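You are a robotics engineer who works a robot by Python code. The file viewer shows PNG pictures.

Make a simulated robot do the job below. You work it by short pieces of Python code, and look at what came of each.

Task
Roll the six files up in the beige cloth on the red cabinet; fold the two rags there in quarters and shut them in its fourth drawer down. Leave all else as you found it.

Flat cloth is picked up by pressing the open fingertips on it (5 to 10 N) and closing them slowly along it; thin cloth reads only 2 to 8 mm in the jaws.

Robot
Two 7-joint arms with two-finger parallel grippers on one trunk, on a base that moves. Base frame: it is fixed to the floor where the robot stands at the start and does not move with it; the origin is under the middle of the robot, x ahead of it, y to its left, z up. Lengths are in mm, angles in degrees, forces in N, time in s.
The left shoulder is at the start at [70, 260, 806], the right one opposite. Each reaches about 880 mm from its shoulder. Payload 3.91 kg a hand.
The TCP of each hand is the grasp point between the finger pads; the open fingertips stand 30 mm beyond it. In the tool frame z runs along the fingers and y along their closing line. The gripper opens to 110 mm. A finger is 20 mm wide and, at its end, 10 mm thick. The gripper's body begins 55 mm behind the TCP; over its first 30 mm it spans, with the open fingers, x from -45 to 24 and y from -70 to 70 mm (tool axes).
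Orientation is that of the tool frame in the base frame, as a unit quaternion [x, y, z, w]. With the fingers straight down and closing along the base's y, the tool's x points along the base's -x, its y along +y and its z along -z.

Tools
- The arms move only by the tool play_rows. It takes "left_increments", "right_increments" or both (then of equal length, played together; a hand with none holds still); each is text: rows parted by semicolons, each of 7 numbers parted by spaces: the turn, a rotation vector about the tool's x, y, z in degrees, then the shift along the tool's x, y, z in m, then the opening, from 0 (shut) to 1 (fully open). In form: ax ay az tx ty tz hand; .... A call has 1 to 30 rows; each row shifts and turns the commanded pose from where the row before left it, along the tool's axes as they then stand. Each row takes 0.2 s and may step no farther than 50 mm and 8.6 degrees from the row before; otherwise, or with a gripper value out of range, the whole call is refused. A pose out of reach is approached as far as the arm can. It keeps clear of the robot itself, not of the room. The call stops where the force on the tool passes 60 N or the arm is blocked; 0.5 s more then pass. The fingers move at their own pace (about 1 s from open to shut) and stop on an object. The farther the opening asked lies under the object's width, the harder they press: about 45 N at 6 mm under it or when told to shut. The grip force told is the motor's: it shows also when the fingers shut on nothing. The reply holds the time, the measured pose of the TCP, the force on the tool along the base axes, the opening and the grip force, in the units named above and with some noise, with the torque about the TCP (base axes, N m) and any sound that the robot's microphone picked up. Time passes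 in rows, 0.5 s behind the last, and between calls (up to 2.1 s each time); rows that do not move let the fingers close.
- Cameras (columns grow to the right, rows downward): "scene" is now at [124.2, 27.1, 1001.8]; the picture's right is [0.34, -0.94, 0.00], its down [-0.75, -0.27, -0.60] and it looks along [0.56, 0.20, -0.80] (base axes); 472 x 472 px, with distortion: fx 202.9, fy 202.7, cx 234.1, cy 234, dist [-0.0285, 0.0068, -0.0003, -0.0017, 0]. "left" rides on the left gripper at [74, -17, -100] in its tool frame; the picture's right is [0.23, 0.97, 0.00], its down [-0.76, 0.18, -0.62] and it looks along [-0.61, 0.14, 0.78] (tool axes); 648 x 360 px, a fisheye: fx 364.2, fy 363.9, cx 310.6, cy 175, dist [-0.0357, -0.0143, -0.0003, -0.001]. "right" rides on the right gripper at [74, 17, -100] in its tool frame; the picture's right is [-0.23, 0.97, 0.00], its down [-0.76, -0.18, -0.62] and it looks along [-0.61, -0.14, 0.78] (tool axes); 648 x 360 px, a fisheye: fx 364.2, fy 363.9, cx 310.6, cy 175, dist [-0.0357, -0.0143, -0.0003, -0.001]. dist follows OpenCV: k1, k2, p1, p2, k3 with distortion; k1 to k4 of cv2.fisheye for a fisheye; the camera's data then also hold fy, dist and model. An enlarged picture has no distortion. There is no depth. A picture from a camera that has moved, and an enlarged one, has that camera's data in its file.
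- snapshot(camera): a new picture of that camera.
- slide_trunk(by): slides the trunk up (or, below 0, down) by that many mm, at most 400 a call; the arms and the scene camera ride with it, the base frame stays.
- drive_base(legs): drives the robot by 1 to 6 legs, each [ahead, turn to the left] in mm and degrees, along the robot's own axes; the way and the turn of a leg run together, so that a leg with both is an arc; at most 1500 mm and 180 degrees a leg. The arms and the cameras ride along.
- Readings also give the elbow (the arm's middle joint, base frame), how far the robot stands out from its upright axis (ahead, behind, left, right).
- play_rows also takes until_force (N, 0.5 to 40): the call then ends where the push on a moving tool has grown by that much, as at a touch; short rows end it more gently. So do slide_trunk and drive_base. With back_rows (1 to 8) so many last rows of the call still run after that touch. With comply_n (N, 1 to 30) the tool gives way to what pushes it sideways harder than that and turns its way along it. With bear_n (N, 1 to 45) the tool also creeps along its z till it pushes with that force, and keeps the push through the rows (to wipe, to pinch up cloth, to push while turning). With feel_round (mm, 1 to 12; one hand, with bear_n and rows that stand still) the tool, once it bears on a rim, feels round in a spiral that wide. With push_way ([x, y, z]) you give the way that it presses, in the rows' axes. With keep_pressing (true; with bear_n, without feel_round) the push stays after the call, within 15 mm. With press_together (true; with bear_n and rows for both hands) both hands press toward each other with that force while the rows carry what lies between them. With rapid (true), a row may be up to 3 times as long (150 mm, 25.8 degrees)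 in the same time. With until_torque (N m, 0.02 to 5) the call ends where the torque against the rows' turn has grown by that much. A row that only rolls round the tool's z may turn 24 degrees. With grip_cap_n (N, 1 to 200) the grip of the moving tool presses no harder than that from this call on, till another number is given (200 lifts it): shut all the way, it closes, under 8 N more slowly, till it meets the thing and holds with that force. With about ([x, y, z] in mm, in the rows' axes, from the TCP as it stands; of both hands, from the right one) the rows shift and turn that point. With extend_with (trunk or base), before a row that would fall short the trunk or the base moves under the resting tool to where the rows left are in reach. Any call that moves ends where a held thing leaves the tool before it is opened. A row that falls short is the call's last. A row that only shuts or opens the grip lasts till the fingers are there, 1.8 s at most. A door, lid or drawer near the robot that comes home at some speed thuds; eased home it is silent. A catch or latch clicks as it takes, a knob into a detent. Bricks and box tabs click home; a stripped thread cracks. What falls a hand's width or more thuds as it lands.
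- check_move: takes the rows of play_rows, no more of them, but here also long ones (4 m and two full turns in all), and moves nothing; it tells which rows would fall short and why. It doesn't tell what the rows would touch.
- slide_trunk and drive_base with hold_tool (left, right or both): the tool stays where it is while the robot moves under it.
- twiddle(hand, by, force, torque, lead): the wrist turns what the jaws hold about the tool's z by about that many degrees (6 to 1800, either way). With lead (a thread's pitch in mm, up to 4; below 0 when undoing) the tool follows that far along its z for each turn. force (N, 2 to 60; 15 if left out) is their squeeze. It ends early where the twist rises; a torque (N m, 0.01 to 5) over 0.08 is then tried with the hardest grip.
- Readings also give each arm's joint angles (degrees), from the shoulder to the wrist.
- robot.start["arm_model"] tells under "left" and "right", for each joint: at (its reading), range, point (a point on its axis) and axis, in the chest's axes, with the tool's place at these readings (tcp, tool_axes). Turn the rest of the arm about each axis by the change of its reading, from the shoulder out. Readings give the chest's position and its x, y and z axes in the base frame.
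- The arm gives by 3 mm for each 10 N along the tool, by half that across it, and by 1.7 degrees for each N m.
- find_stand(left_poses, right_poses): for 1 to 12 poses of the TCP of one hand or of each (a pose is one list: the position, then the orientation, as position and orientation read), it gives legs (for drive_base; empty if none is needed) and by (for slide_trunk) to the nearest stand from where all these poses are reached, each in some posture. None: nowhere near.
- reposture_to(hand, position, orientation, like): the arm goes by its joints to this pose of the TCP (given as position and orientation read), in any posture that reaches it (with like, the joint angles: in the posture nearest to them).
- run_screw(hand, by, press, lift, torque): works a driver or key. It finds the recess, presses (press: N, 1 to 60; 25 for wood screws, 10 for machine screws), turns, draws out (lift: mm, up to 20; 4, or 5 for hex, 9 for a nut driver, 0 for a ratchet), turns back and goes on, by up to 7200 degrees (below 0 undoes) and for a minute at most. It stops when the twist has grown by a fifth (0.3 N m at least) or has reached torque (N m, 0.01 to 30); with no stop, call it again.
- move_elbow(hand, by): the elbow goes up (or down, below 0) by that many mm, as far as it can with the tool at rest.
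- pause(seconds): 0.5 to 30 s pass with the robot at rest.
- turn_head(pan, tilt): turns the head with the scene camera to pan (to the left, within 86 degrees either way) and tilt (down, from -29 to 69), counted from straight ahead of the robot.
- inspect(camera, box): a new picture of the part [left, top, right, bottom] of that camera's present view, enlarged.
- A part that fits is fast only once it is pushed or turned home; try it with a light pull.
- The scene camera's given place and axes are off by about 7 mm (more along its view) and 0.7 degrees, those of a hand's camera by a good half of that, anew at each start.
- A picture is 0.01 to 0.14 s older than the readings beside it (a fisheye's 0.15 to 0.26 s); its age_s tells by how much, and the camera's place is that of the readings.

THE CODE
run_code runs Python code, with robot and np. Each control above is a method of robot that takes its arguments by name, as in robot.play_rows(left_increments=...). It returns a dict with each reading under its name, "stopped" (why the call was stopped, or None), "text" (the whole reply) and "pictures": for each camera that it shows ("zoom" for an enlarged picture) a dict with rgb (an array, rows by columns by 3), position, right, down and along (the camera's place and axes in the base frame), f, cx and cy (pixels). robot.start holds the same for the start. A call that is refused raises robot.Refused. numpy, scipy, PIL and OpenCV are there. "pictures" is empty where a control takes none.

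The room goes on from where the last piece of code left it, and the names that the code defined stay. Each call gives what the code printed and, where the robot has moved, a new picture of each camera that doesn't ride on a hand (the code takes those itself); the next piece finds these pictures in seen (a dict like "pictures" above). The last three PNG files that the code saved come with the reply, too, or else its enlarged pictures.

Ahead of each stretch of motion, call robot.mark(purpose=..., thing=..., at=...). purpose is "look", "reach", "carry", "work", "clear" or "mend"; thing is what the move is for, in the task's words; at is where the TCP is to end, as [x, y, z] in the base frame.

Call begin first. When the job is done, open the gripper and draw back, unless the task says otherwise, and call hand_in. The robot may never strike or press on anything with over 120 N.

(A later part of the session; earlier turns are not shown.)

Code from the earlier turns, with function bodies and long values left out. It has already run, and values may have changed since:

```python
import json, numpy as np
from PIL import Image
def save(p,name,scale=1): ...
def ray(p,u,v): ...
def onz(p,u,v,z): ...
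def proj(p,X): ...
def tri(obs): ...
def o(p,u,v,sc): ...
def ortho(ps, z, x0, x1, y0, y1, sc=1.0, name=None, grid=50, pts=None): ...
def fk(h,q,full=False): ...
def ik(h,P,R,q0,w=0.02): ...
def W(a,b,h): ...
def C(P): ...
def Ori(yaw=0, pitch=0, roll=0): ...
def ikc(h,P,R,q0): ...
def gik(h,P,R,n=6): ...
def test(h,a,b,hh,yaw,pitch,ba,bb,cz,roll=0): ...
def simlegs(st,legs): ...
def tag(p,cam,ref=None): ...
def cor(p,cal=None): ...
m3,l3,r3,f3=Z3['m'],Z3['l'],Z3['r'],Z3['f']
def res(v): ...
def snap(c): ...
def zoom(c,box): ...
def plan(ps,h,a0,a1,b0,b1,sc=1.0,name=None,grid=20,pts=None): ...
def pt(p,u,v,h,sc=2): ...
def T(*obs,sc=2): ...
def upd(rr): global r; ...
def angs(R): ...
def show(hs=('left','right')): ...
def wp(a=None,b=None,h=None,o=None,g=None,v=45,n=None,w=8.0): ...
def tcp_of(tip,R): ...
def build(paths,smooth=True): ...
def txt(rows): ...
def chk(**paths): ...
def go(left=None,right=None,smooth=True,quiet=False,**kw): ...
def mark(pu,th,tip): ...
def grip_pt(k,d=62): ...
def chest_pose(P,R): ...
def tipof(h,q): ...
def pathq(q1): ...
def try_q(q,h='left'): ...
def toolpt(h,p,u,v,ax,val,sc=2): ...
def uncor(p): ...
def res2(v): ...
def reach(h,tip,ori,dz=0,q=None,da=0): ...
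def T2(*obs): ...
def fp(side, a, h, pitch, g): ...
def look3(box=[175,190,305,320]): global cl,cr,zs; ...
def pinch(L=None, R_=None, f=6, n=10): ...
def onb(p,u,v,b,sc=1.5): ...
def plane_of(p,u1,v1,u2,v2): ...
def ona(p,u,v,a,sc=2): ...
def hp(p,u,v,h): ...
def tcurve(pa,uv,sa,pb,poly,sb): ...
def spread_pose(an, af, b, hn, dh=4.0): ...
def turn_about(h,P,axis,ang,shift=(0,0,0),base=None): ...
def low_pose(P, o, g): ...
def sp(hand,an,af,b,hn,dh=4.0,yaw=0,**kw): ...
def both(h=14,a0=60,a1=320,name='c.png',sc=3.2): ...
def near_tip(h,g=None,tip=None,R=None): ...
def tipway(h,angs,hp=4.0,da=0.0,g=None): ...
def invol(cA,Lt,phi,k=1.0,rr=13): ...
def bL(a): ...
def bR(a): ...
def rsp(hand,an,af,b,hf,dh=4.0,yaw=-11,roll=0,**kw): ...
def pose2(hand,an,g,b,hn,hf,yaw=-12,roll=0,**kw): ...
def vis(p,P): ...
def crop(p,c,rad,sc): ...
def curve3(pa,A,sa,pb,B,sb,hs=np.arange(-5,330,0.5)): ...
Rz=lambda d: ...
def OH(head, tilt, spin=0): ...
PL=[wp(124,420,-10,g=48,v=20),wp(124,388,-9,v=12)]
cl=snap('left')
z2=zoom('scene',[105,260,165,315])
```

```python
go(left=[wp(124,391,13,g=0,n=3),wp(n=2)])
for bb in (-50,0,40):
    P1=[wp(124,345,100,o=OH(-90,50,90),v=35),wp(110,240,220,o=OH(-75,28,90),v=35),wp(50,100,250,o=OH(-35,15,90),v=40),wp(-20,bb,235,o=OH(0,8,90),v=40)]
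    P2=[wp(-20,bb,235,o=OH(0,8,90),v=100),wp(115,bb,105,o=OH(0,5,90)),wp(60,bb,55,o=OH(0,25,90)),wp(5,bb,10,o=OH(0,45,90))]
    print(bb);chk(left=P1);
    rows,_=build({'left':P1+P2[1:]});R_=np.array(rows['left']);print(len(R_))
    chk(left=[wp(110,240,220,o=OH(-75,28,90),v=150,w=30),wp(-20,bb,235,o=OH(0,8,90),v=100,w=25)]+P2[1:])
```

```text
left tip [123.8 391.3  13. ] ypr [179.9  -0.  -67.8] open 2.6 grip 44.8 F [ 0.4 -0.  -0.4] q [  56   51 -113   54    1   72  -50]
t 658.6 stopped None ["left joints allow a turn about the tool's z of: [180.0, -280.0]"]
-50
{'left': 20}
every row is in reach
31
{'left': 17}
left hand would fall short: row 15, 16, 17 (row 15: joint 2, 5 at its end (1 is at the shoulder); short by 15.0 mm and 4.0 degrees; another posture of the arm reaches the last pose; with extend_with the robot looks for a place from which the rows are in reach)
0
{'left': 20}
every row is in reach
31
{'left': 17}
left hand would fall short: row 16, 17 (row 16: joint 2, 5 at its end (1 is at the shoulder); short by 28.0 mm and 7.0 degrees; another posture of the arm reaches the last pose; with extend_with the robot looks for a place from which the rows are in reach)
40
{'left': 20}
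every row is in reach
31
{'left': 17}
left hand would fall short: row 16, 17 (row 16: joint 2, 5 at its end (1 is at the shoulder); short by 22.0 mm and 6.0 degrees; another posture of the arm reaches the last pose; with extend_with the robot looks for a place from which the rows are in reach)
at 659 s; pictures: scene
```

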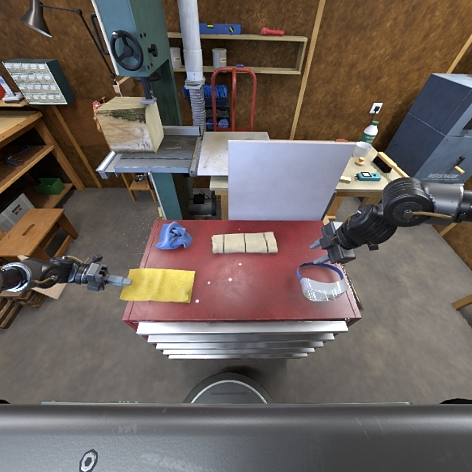

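```python
mark('work','yellow rag',(41,-5,240))
P1=[wp(124,365,70,o=OH(-90,55,90),v=30),wp(120,290,185,o=OH(-90,32,90),v=35),wp(95,190,250,o=OH(-90,15,90),v=35),wp(41,0,245,o=OH(-90,12,90),v=35)]
chk(left=P1+[wp(41,-160,100,o=OH(-90,10,90),v=60),wp(41,-45,12,o=OH(-90,45,90),v=60)])
```

```text
{'left': 27}
every row is in reach
at 659 s; pictures: scene
```

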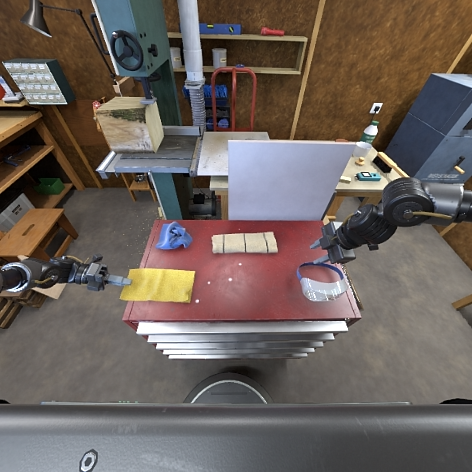

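```python
PR=[wp(),wp(),wp(200,-290,160),wp(235,-335,165)]
go(left=P1,right=PR)
z2=zoom('scene',[180,200,320,340]);z2=zoom('scene',[180,200,320,340]);save(z2,'a.png',2)
cl=snap('left');cr=snap('right')
Image.fromarray(np.vstack([cl['rgb'],cr['rgb']])).resize((972,1080),Image.LANCZOS).save('b.png')
```

```text
left tip [ 41.3  -0.9 245.1] ypr [180.   -0.3 -12.1] open 2.6 grip 45.1 F [-0.2  0.  -0.4] q [ 111    2 -108  119  -54    6   26]
right tip [ 235.2 -335.5  164.9] ypr [99.7 14.4 15.2] open 39.8 grip 0.1 F [-1.5  1.   0. ] q [  95   56 -110   96  -53    3   33]
t 663.3 stopped None ["left joints allow a turn about the tool's z of: [200.0, -150.0]", "right joints allow a turn about the tool's z of: [140.0, -210.0]"]
at 664 s; pictures: scene, a.png, b.png
```

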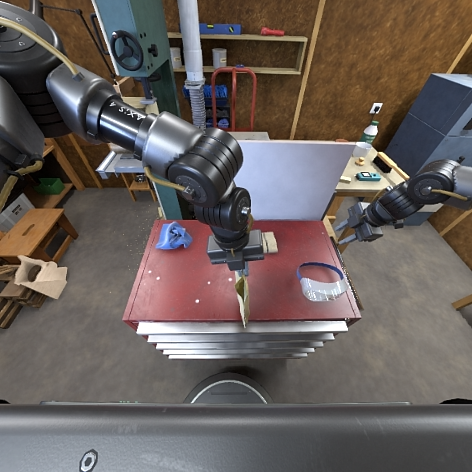

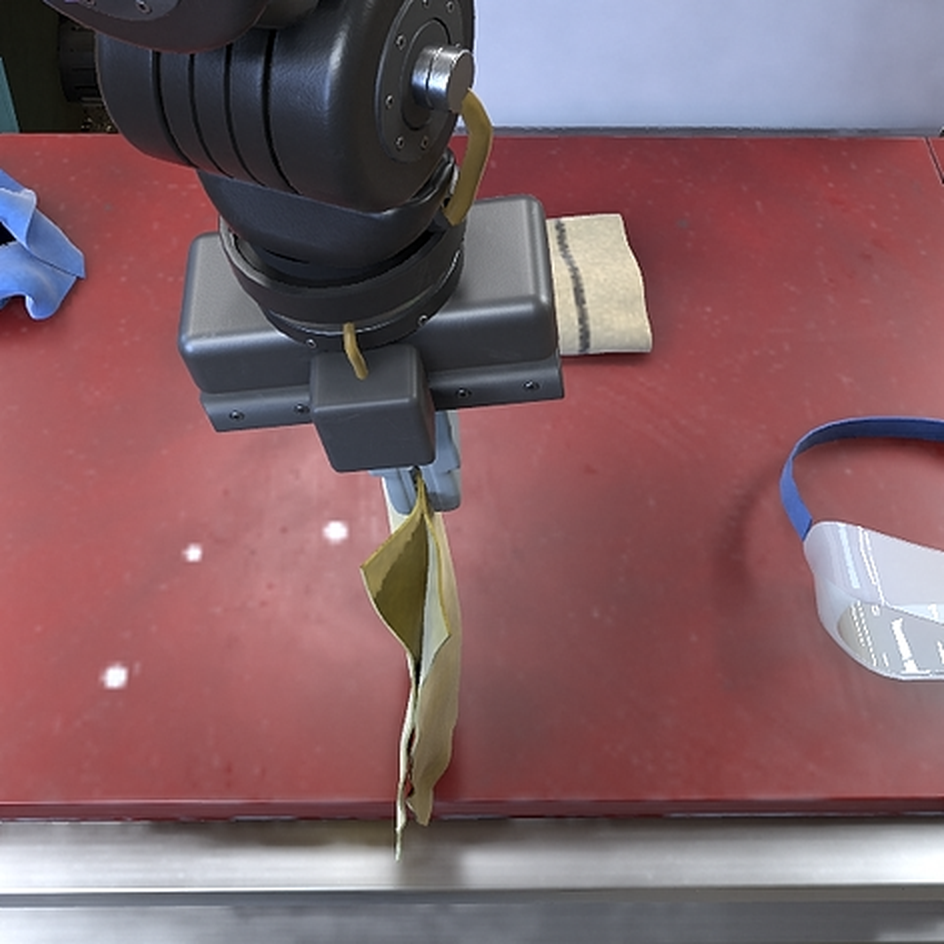

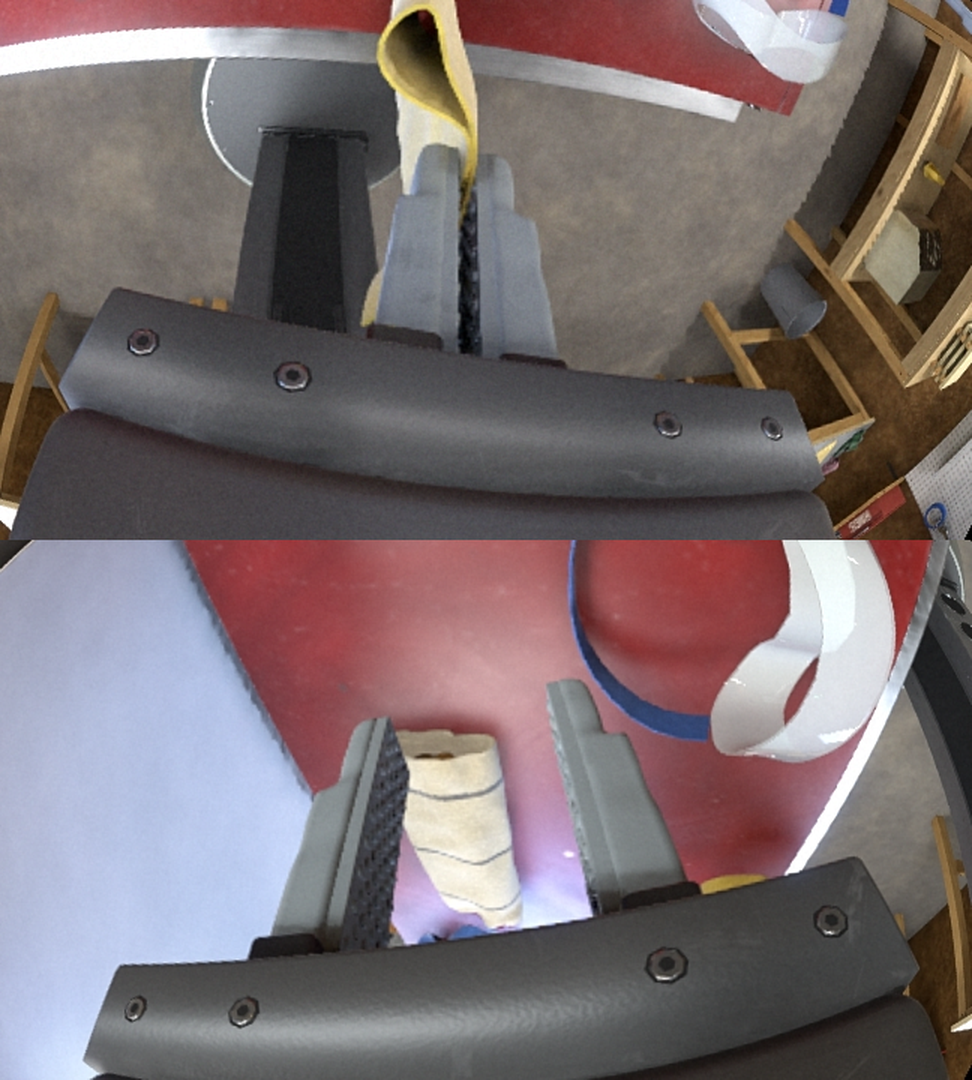

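```python
print(pt(z2,398,860,22),pt(z2,425,825,25))
P2=[wp(43,-16,222,v=20),wp(43,-70,178,o=OH(-90,8,90),v=22),wp(43,-155,102,o=OH(-90,8,90),v=22)]
go(left=P2)
z2=zoom('scene',[200,240,320,340]);save(z2,'a.png',2);plan(z2,2,-50,150,-220,60,3,'c.png')
cl=snap('left');save(cl,'b.png',2)
```

```text
[-27.    3.4  22. ] [-12.2  -9.2  25. ]
left tip [  43.7 -154.5  102.5] ypr [179.9   0.4  -8.2] open 2.6 grip 45.6 F [-0.1  0.1  0.1] q [  83  -23 -104   76  -69   -5    9]
t 668.7 stopped None ["left joints allow a turn about the tool's z of: [180.0, -170.0]"]
at 669 s; pictures: scene, a.png, c.png, b.png
```

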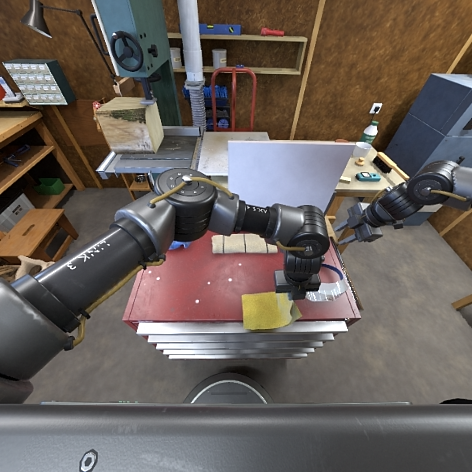

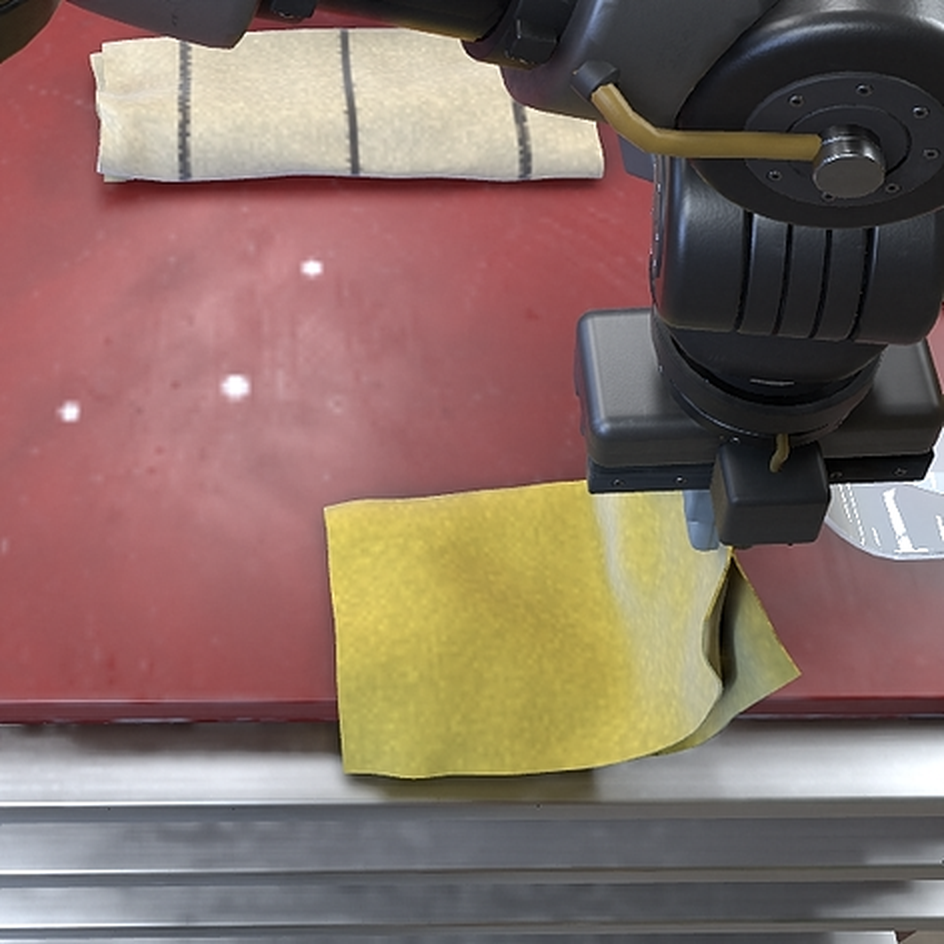

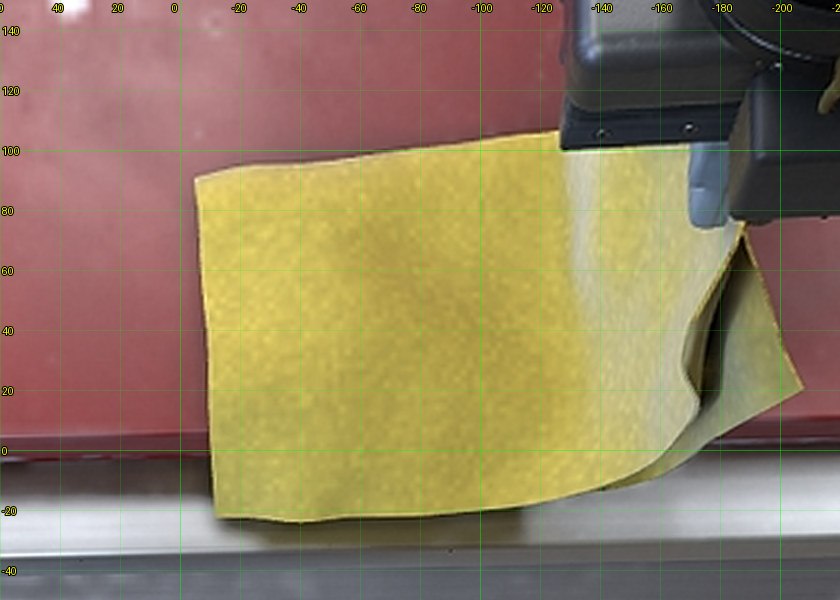

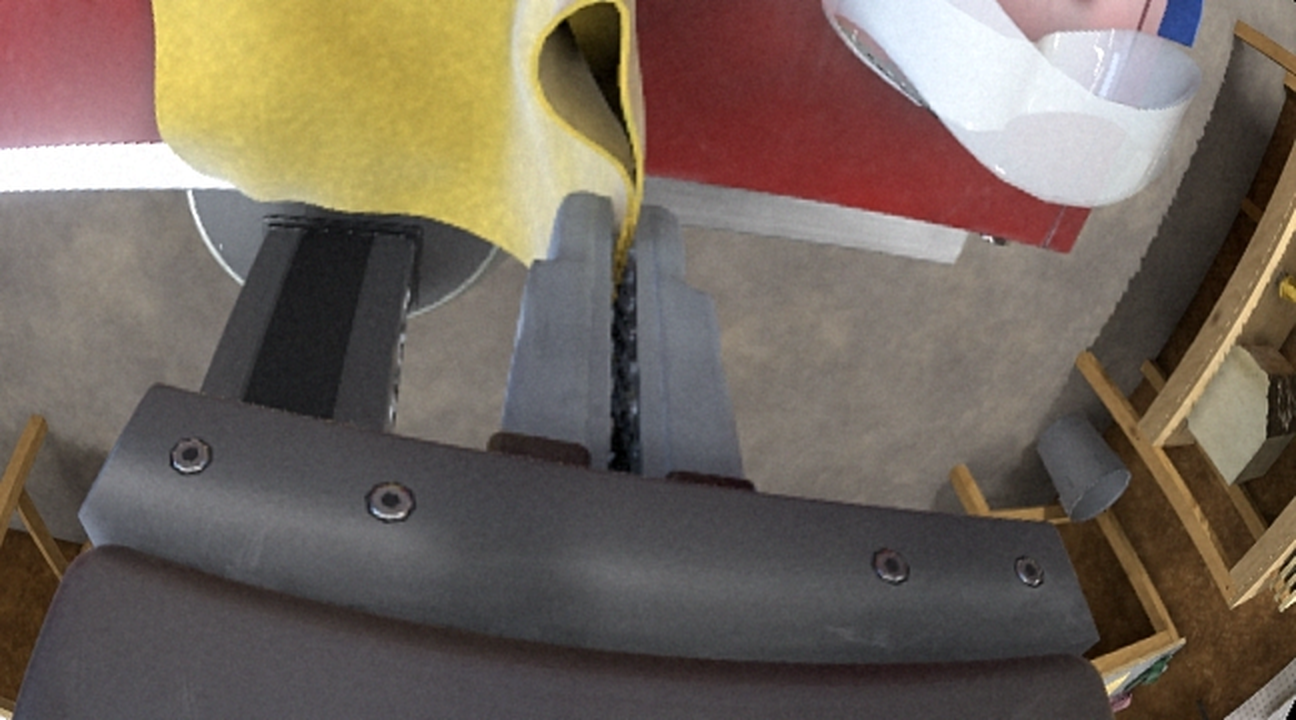

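```python
P3=[wp(43,-132,103,o=OH(-88,16,90),v=20),wp(41,-100,78,o=OH(-87,28,90),v=20),wp(39,-65,47,o=OH(-86,38,90),v=20),wp(38,-42,27,o=OH(-86,44,90),v=20)]
go(left=P3)
z2=zoom('scene',[210,255,310,345]);save(z2,'a.png',2);plan(z2,4,-50,150,-200,60,3,'c.png')
cl=snap('left');cr=snap('right')
Image.fromarray(np.vstack([cl['rgb'],cr['rgb']])).resize((972,1080),Image.LANCZOS).save('b.png')
```

```text
left tip [ 37.9 -40.6  27.8] ypr [-177.1    2.9  -43.8] open 2.6 grip 45.4 F [ 0.1  0.1 -0.1] q [  60   20 -106  105  -23  -22  -26]
t 671.4 stopped None ["left joints allow a turn about the tool's z of: [160.0, -220.0]"]
at 672 s; pictures: scene, a.png, c.png, b.png
```

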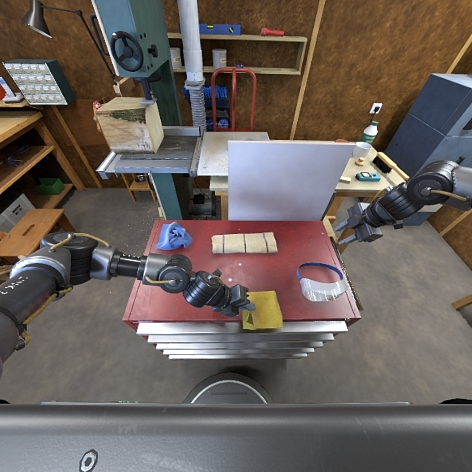

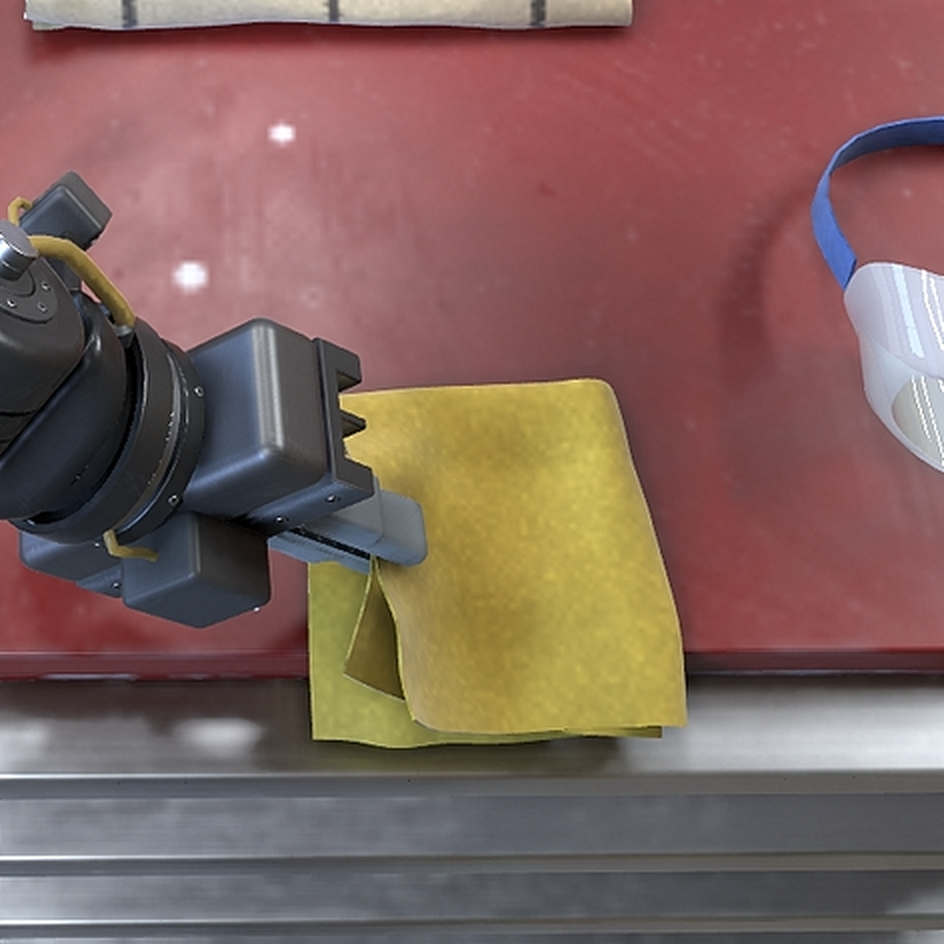

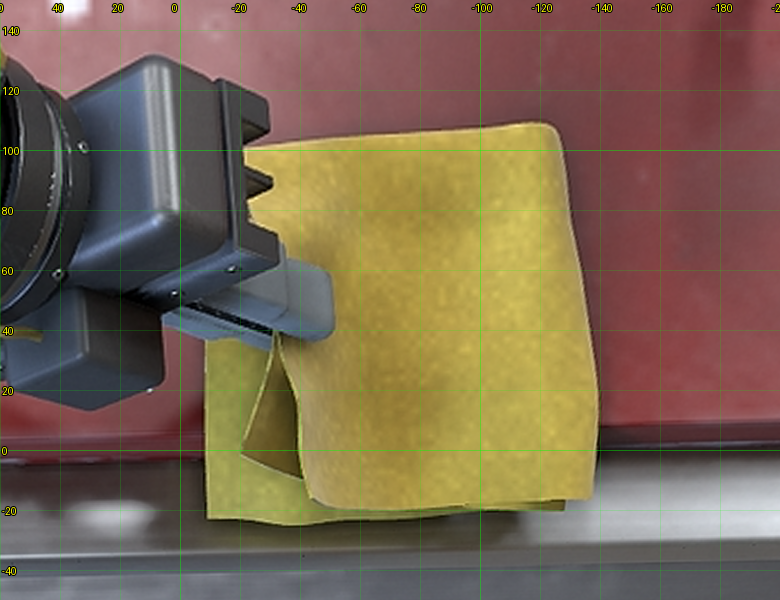

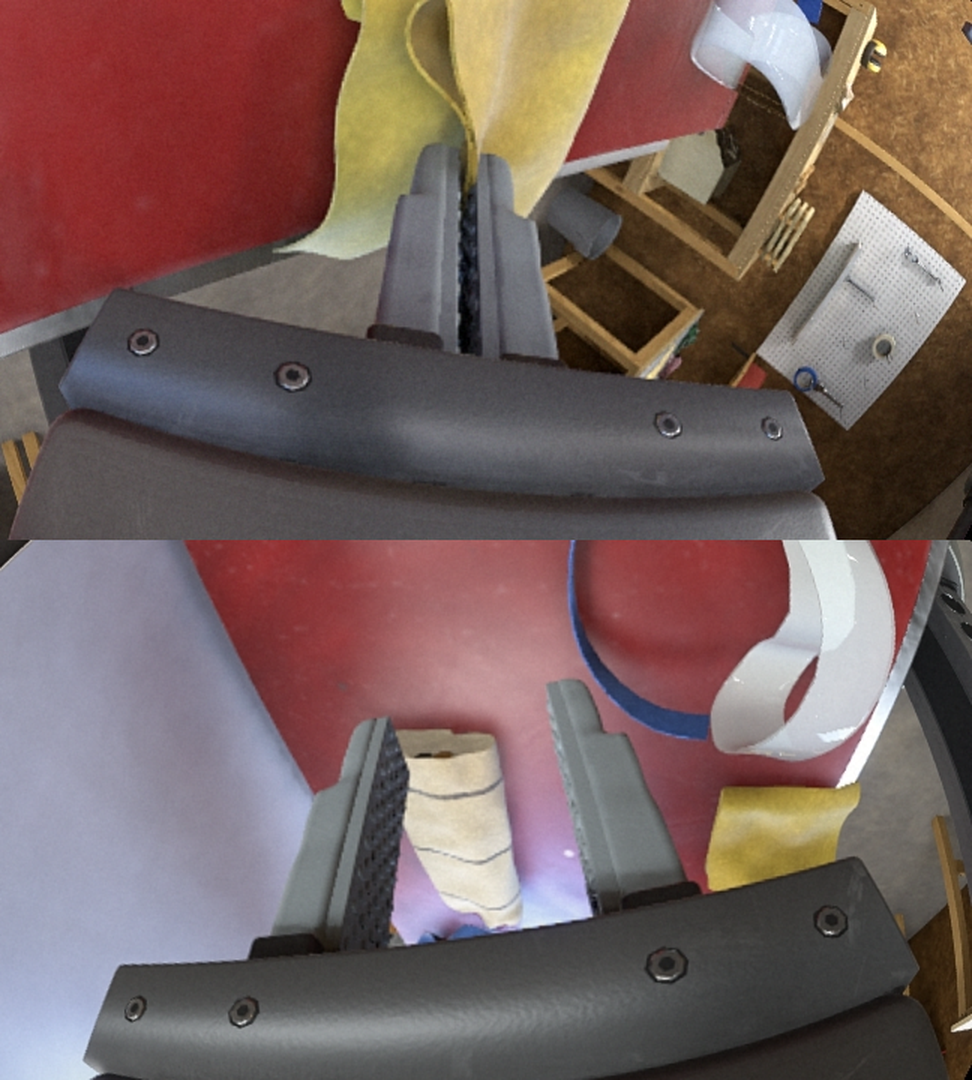

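```python
P4=[wp(36,-28,18,v=10),wp(36,-31,22,g=17,n=2),wp(n=1),wp(34,4,28,g=24,v=14),wp(45,40,80,o=OH(-80,32,95),g=36,v=30)]
mark('clear','yellow rag',(45,40,80))
chk(left=P4);go(left=P4)
z2=zoom('scene',[210,255,310,345]);save(z2,'a.png',2);plan(z2,8,-50,150,-200,60,3,'c.png')
cl=snap('left');save(cl,'b.png',2)
```

```text
{'left': 11}
every row is in reach
left tip [45.2 39.1 79.5] ypr [-166.6    5.2  -31.6] open 36.4 grip 0.0 F [0.  0.  0.1] q [  74   24 -107  119  -41  -27    2]
t 674.5 stopped None ["left joints allow a turn about the tool's z of: [180.0, -170.0]"]
at 675 s; pictures: scene, a.png, c.png, b.png
```

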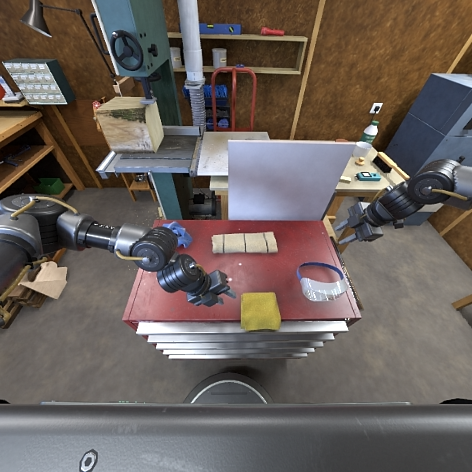

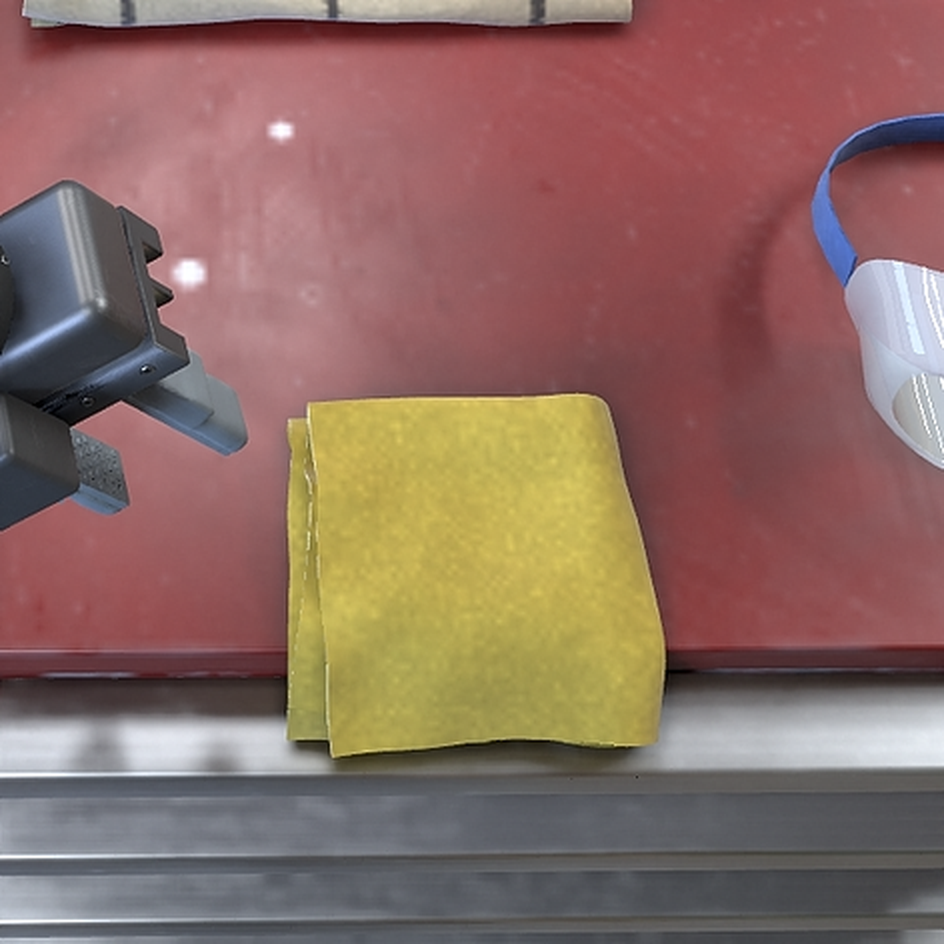

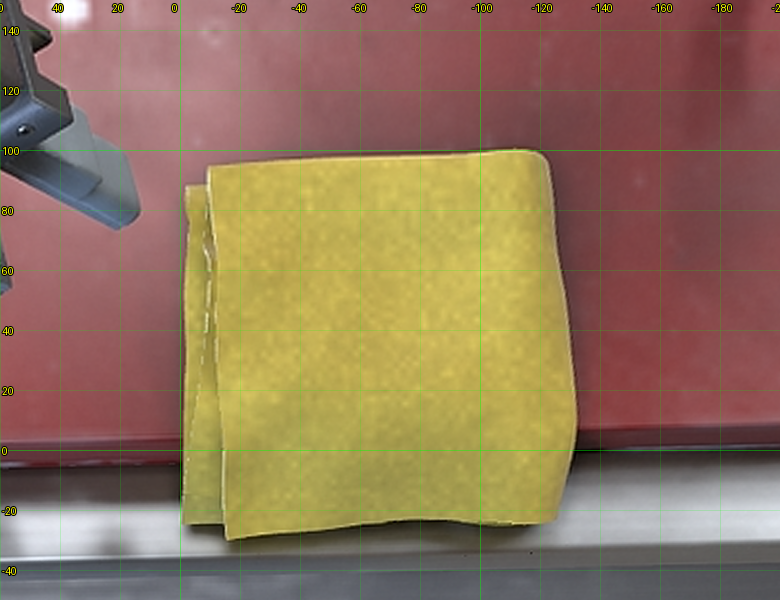

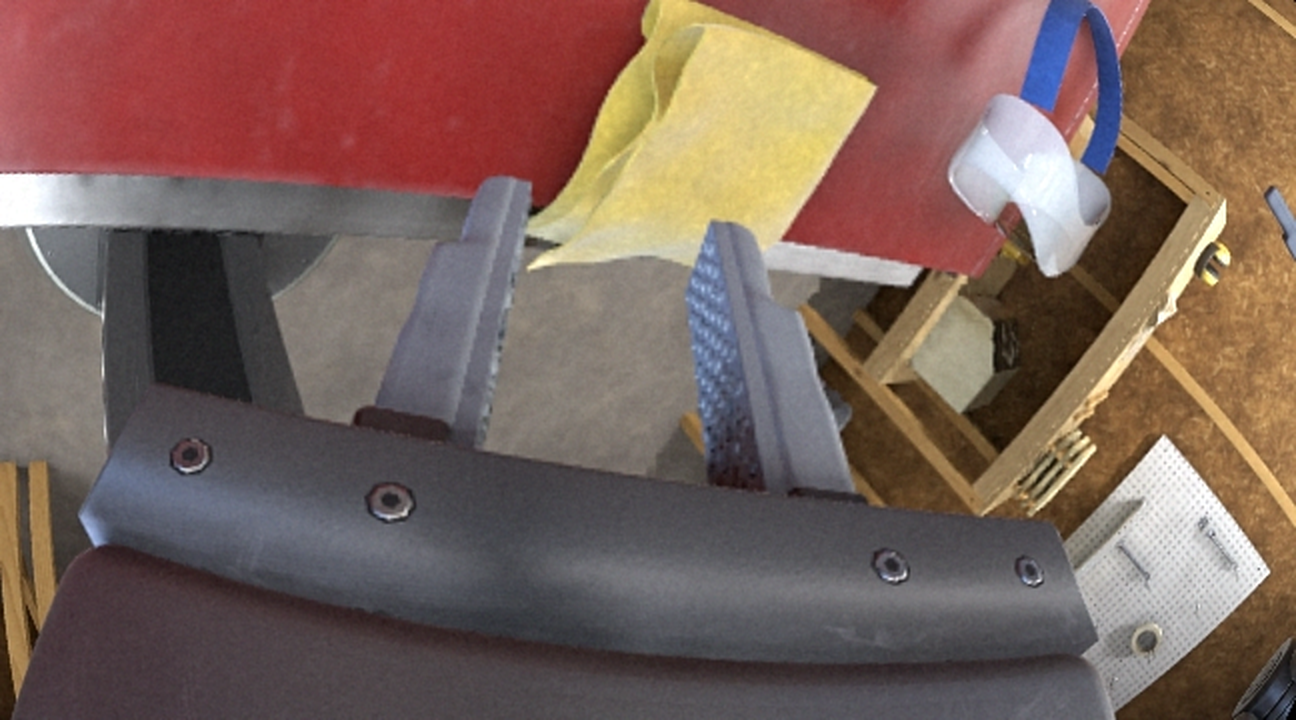

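```python
mark('reach','blue rag',(300,230,120))
go(left=[wp(150,170,130,o=(-130,15,-20),v=40),wp(265,235,140,o=(-95,22,-5),g=36,v=40)])
cl=snap('left');save(cl,'b.png',2)
zb=zoom('scene',[148,210,204,262]);save(zb,'a.png',2)
```

```text
left tip [264.8 234.7 139.9] ypr [-94.8  21.9  -4.8] open 36.4 grip 0.1 F [-0.3  0.   0.1] q [  88   32 -103   97  -62  -21   58]
t 677.1 stopped None ["left joints allow a turn about the tool's z of: [240.0, -120.0]"]
at 677 s; pictures: scene, b.png, a.png
```

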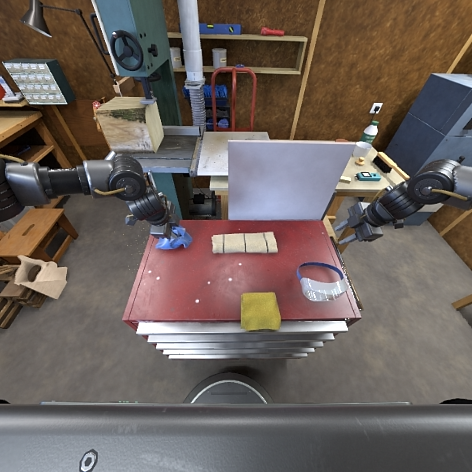

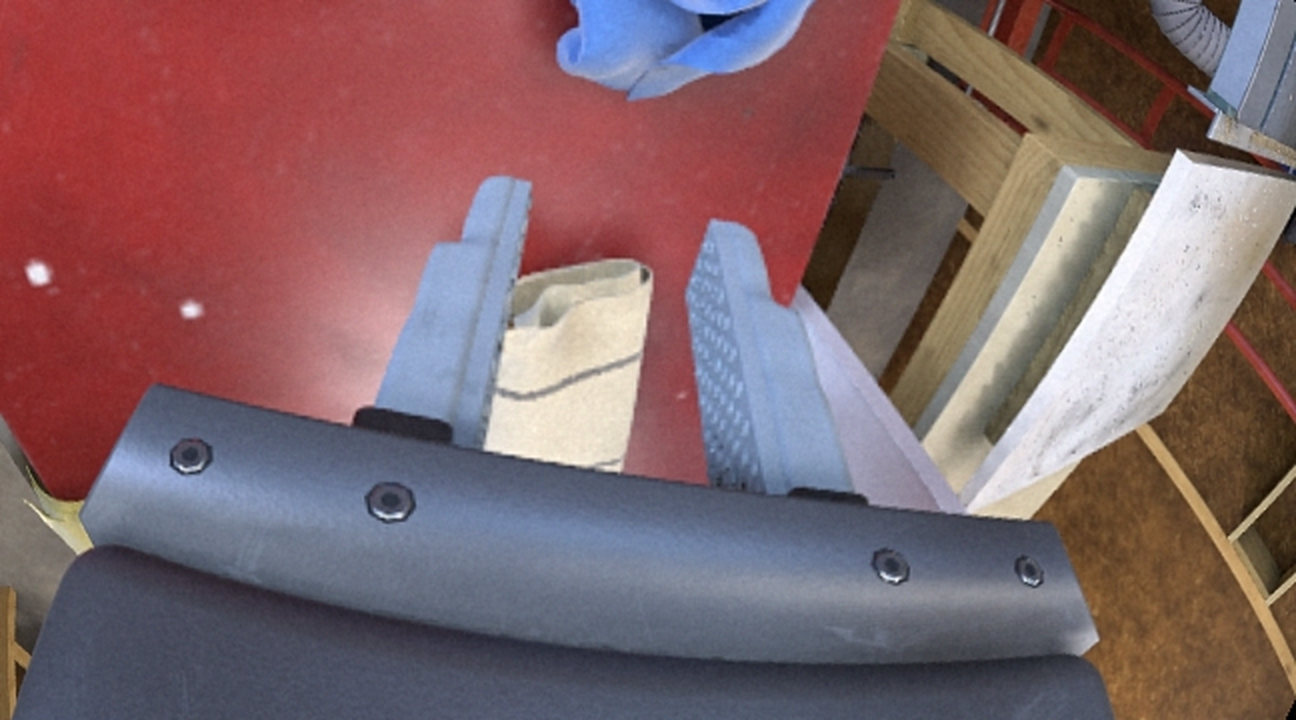

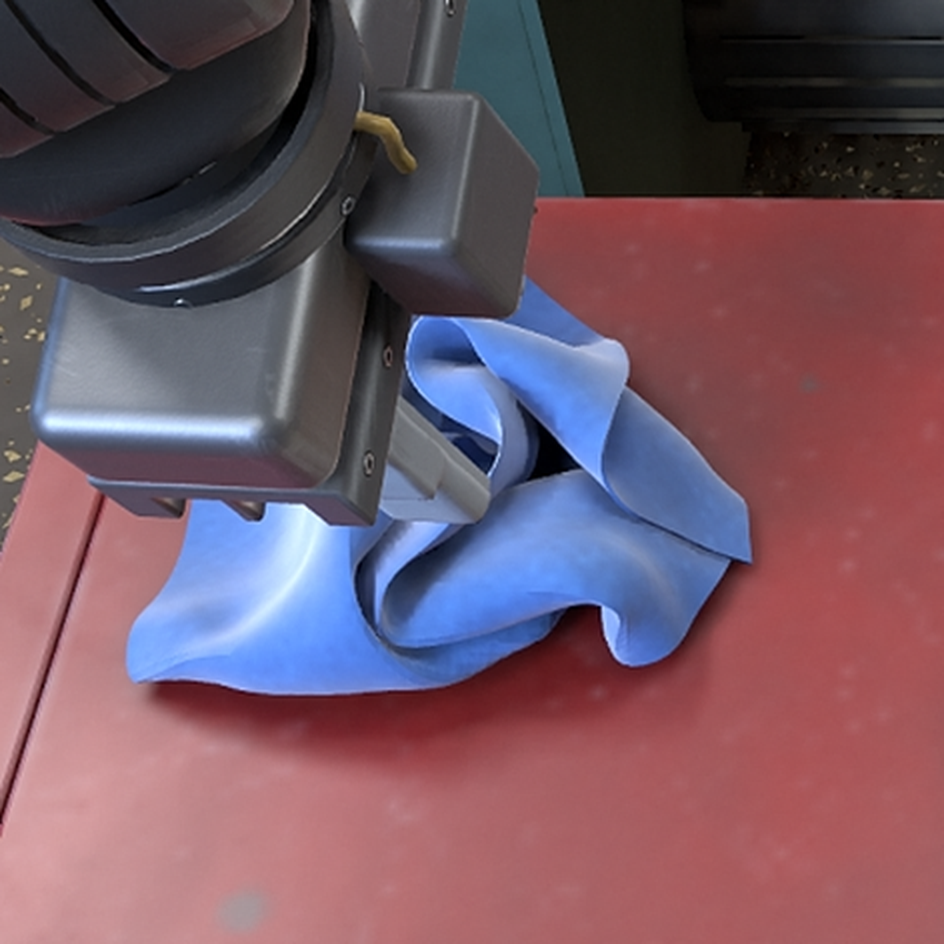

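```python
zl=zoom('left',[270,0,410,70]);save(zl,'b.png',1.5)
zb2=zoom('scene',[168,222,200,254]);save(zb2,'a.png',2)
print(T2((zb,751,563,2),(cl,629,99,2)))
```

```text
([331.1, 203.0, -2.5], [1.6, 1.6])
at 677 s; pictures: b.png, a.png
```

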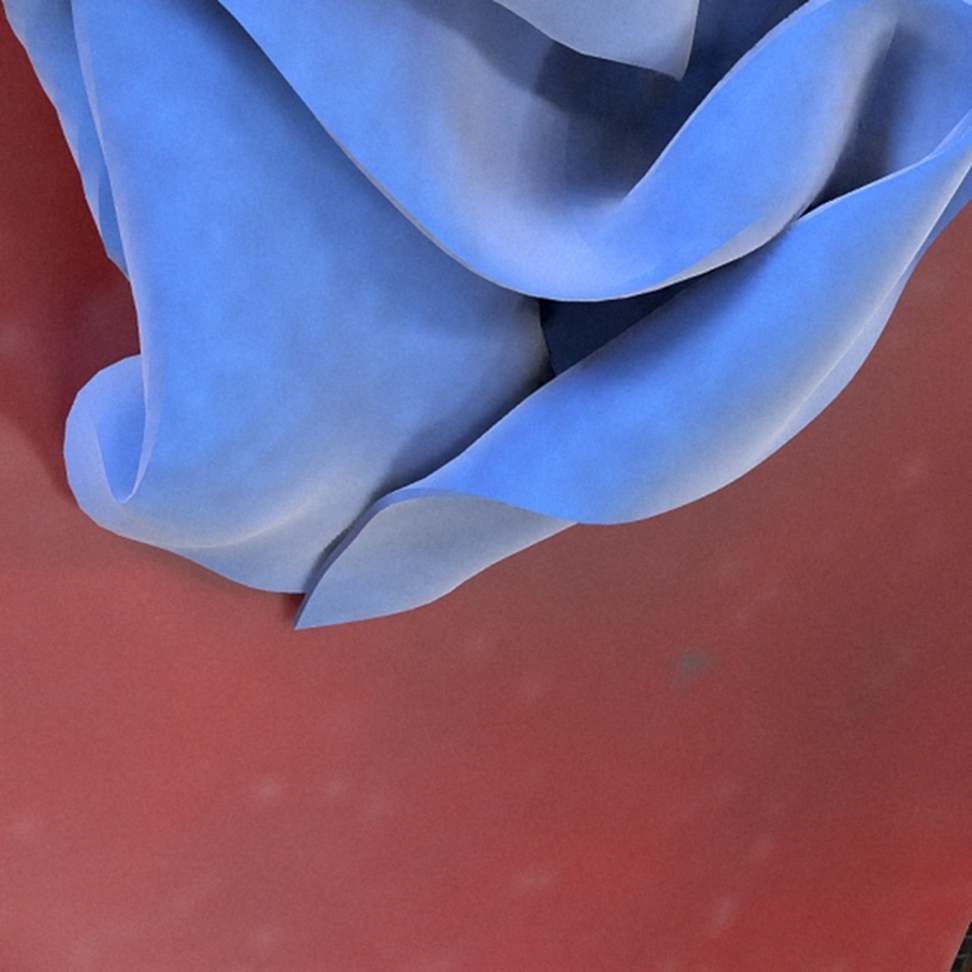

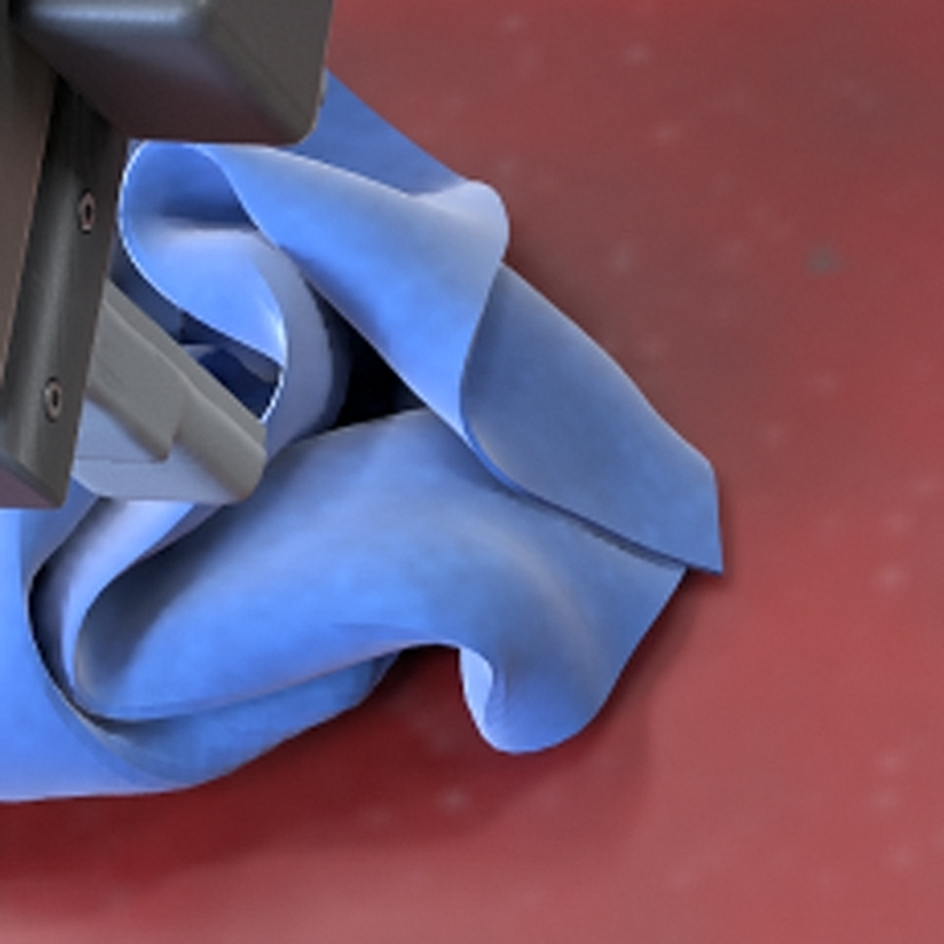

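```python
hs=np.arange(-10,80,0.5)
Bz=[(720,573),(600,530),(510,482),(475,445),(462,400),(470,350),(490,290),(503,250),(506,215),(495,192),(475,183),(445,191),(410,193),(350,172),(290,152),(230,144),(160,142),(128,165),(120,215),(140,275),(200,320),(275,358)]
_=curve3(zl,[(296,628),(330,548),(370,505),(410,491),(480,497),(540,513),(610,523),(700,500),(770,452),(830,375),(880,305),(925,235),(965,175)],1.5,zb2,Bz,2,hs)
print('G',T2((zl,683,79,1.5),(l3,196+(985-700)/3.5,2+305/3.5,1)))
print('fold',T2((zl,935,157,1.5),(zb2,215,155,2)))
```

```text
(296, 628) [[308.0, 225.0, 48.0]]
(330, 548) [[319.0, 225.0, 29.0], [318.0, 227.0, 32.0]]
(370, 505) [[323.0, 231.0, 30.0]]
(410, 491) [[326.0, 233.0, 32.0], [305.0, 250.0, 72.0]]
(480, 497) [[332.0, 235.0, 36.0]]
(540, 513) [[339.0, 234.0, 39.0]]
(610, 523) [[348.0, 233.0, 39.0]]
(700, 500) [[361.0, 235.0, 35.0]]
(770, 452) [[373.0, 238.0, 29.0], [364.0, 243.0, 42.0], [351.0, 249.0, 59.0]]
(830, 375) [[383.0, 244.0, 22.0], [352.0, 258.0, 63.0]]
(880, 305) []
(925, 235) []
(965, 175) []
G ([336.9, 279.1, 42.0], [3.3, 3.3])
fold ([366.1, 274.5, 47.4], [1.2, 1.2])
at 677 s; pictures: none, as the robot has not moved
```

```python
oW=(-132,10,10)
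PL=[wp(335,232,85,o=oW,g=40,v=30),wp(349,236,55,v=20)]
chk(left=PL+[wp(354,241,18)]);go(left=PL)
cl=snap('left');save(cl,'b.png',2)
zb2=zoom('scene',[158,212,204,258]);save(zb2,'a.png',2)
```

```text
{'left': 9}
every row is in reach
left tip [348.9 236.8  54.6] ypr [-132.2    9.8    9.9] open 39.4 grip 0.0 F [-0.3 -0.1  0.1] q [  83    1 -122   37  -62    6    0]
t 679.8 stopped None ["left joints allow a turn about the tool's z of: [190.0, -360.0]"]
at 680 s; pictures: scene, b.png, a.png
```

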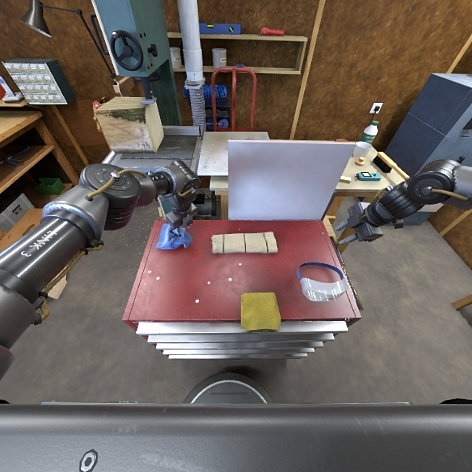

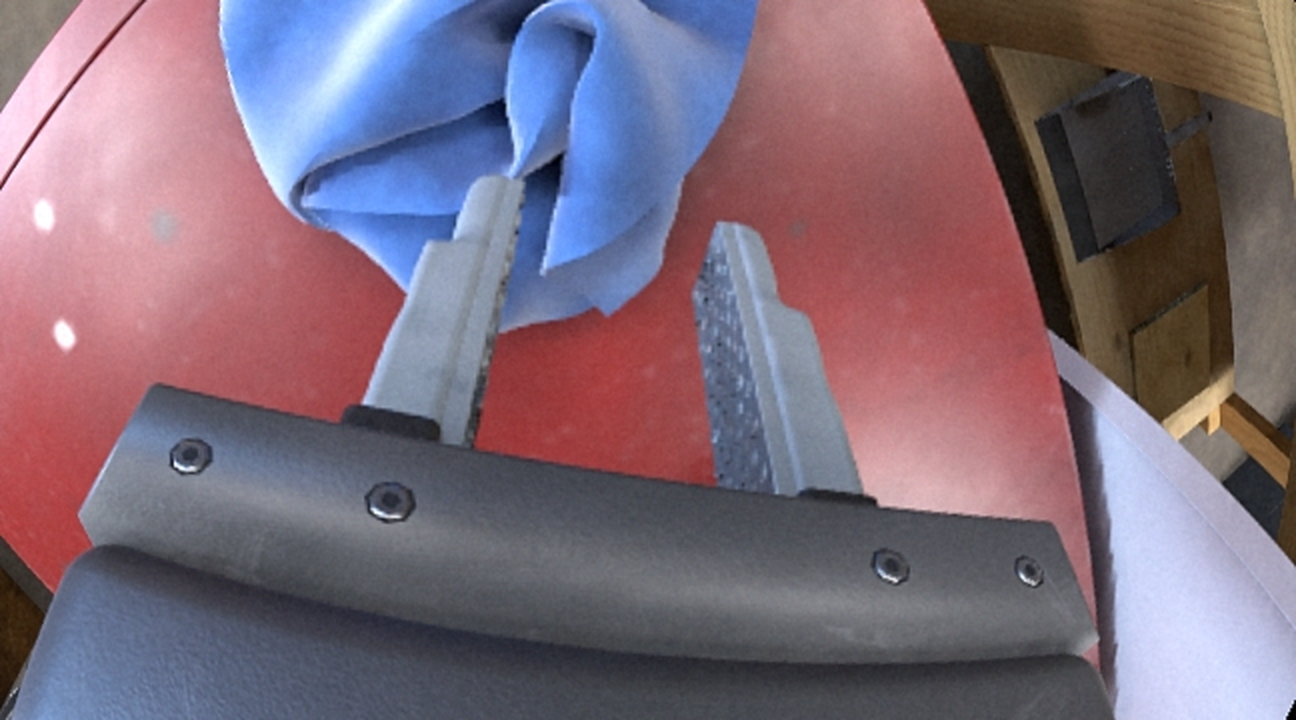

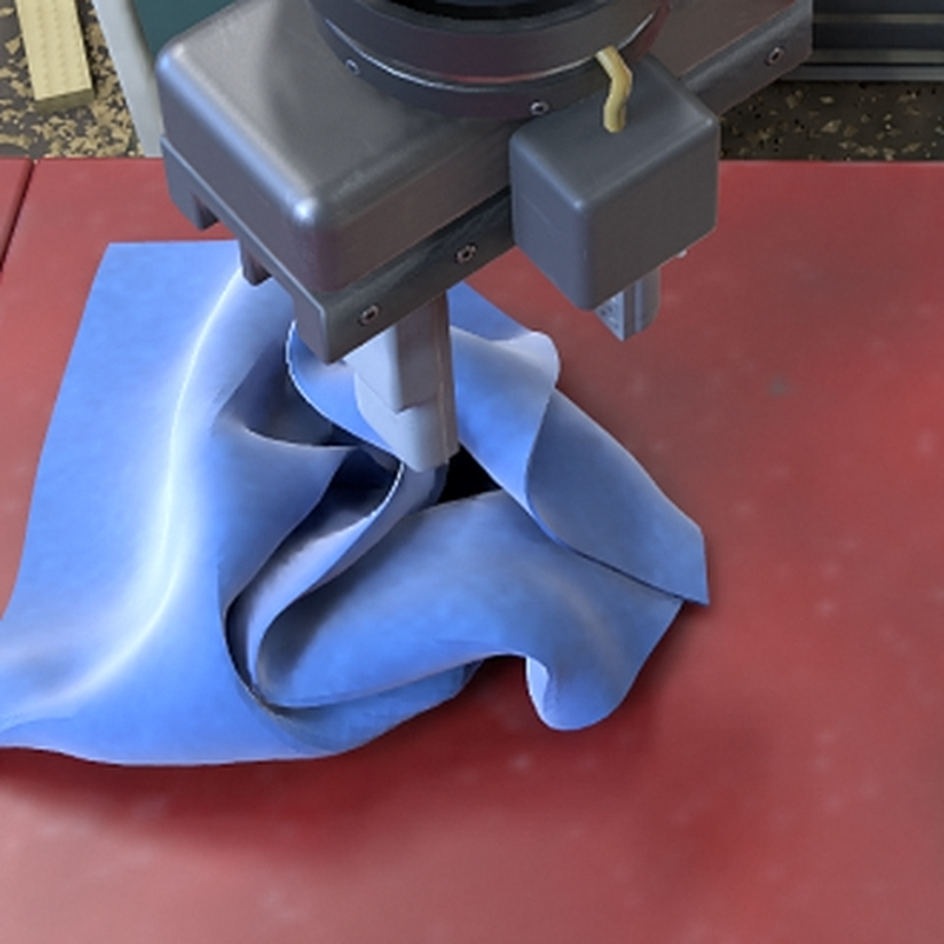

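```python
go(left=[wp(350,240,38,v=14),wp(353,242,17,v=12),wp(g=0,n=5),wp(n=2)])
cl=snap('left');save(cl,'b.png',2)
P1=[wp(345,250,80,o=(-125,15,5),v=30),wp(320,255,220,o=(-105,25,-5),v=40),wp(250,190,360,o=(-90,32,-10),v=40),wp(170,110,400,o=(-90,35,-12),v=35)]
chk(left=P1)
```

```text
left tip [353.  242.4  17. ] ypr [-132.2    9.7   10. ] open 2.0 grip 45.0 F [-0.3  0.   0.3] q [  76   -4 -129   22  -58   14   -4]
t 689.8 stopped None ["left joints allow a turn about the tool's z of: [180.0, -180.0]"]
{'left': 16}
every row is in reach
at 690 s; pictures: scene, b.png
```

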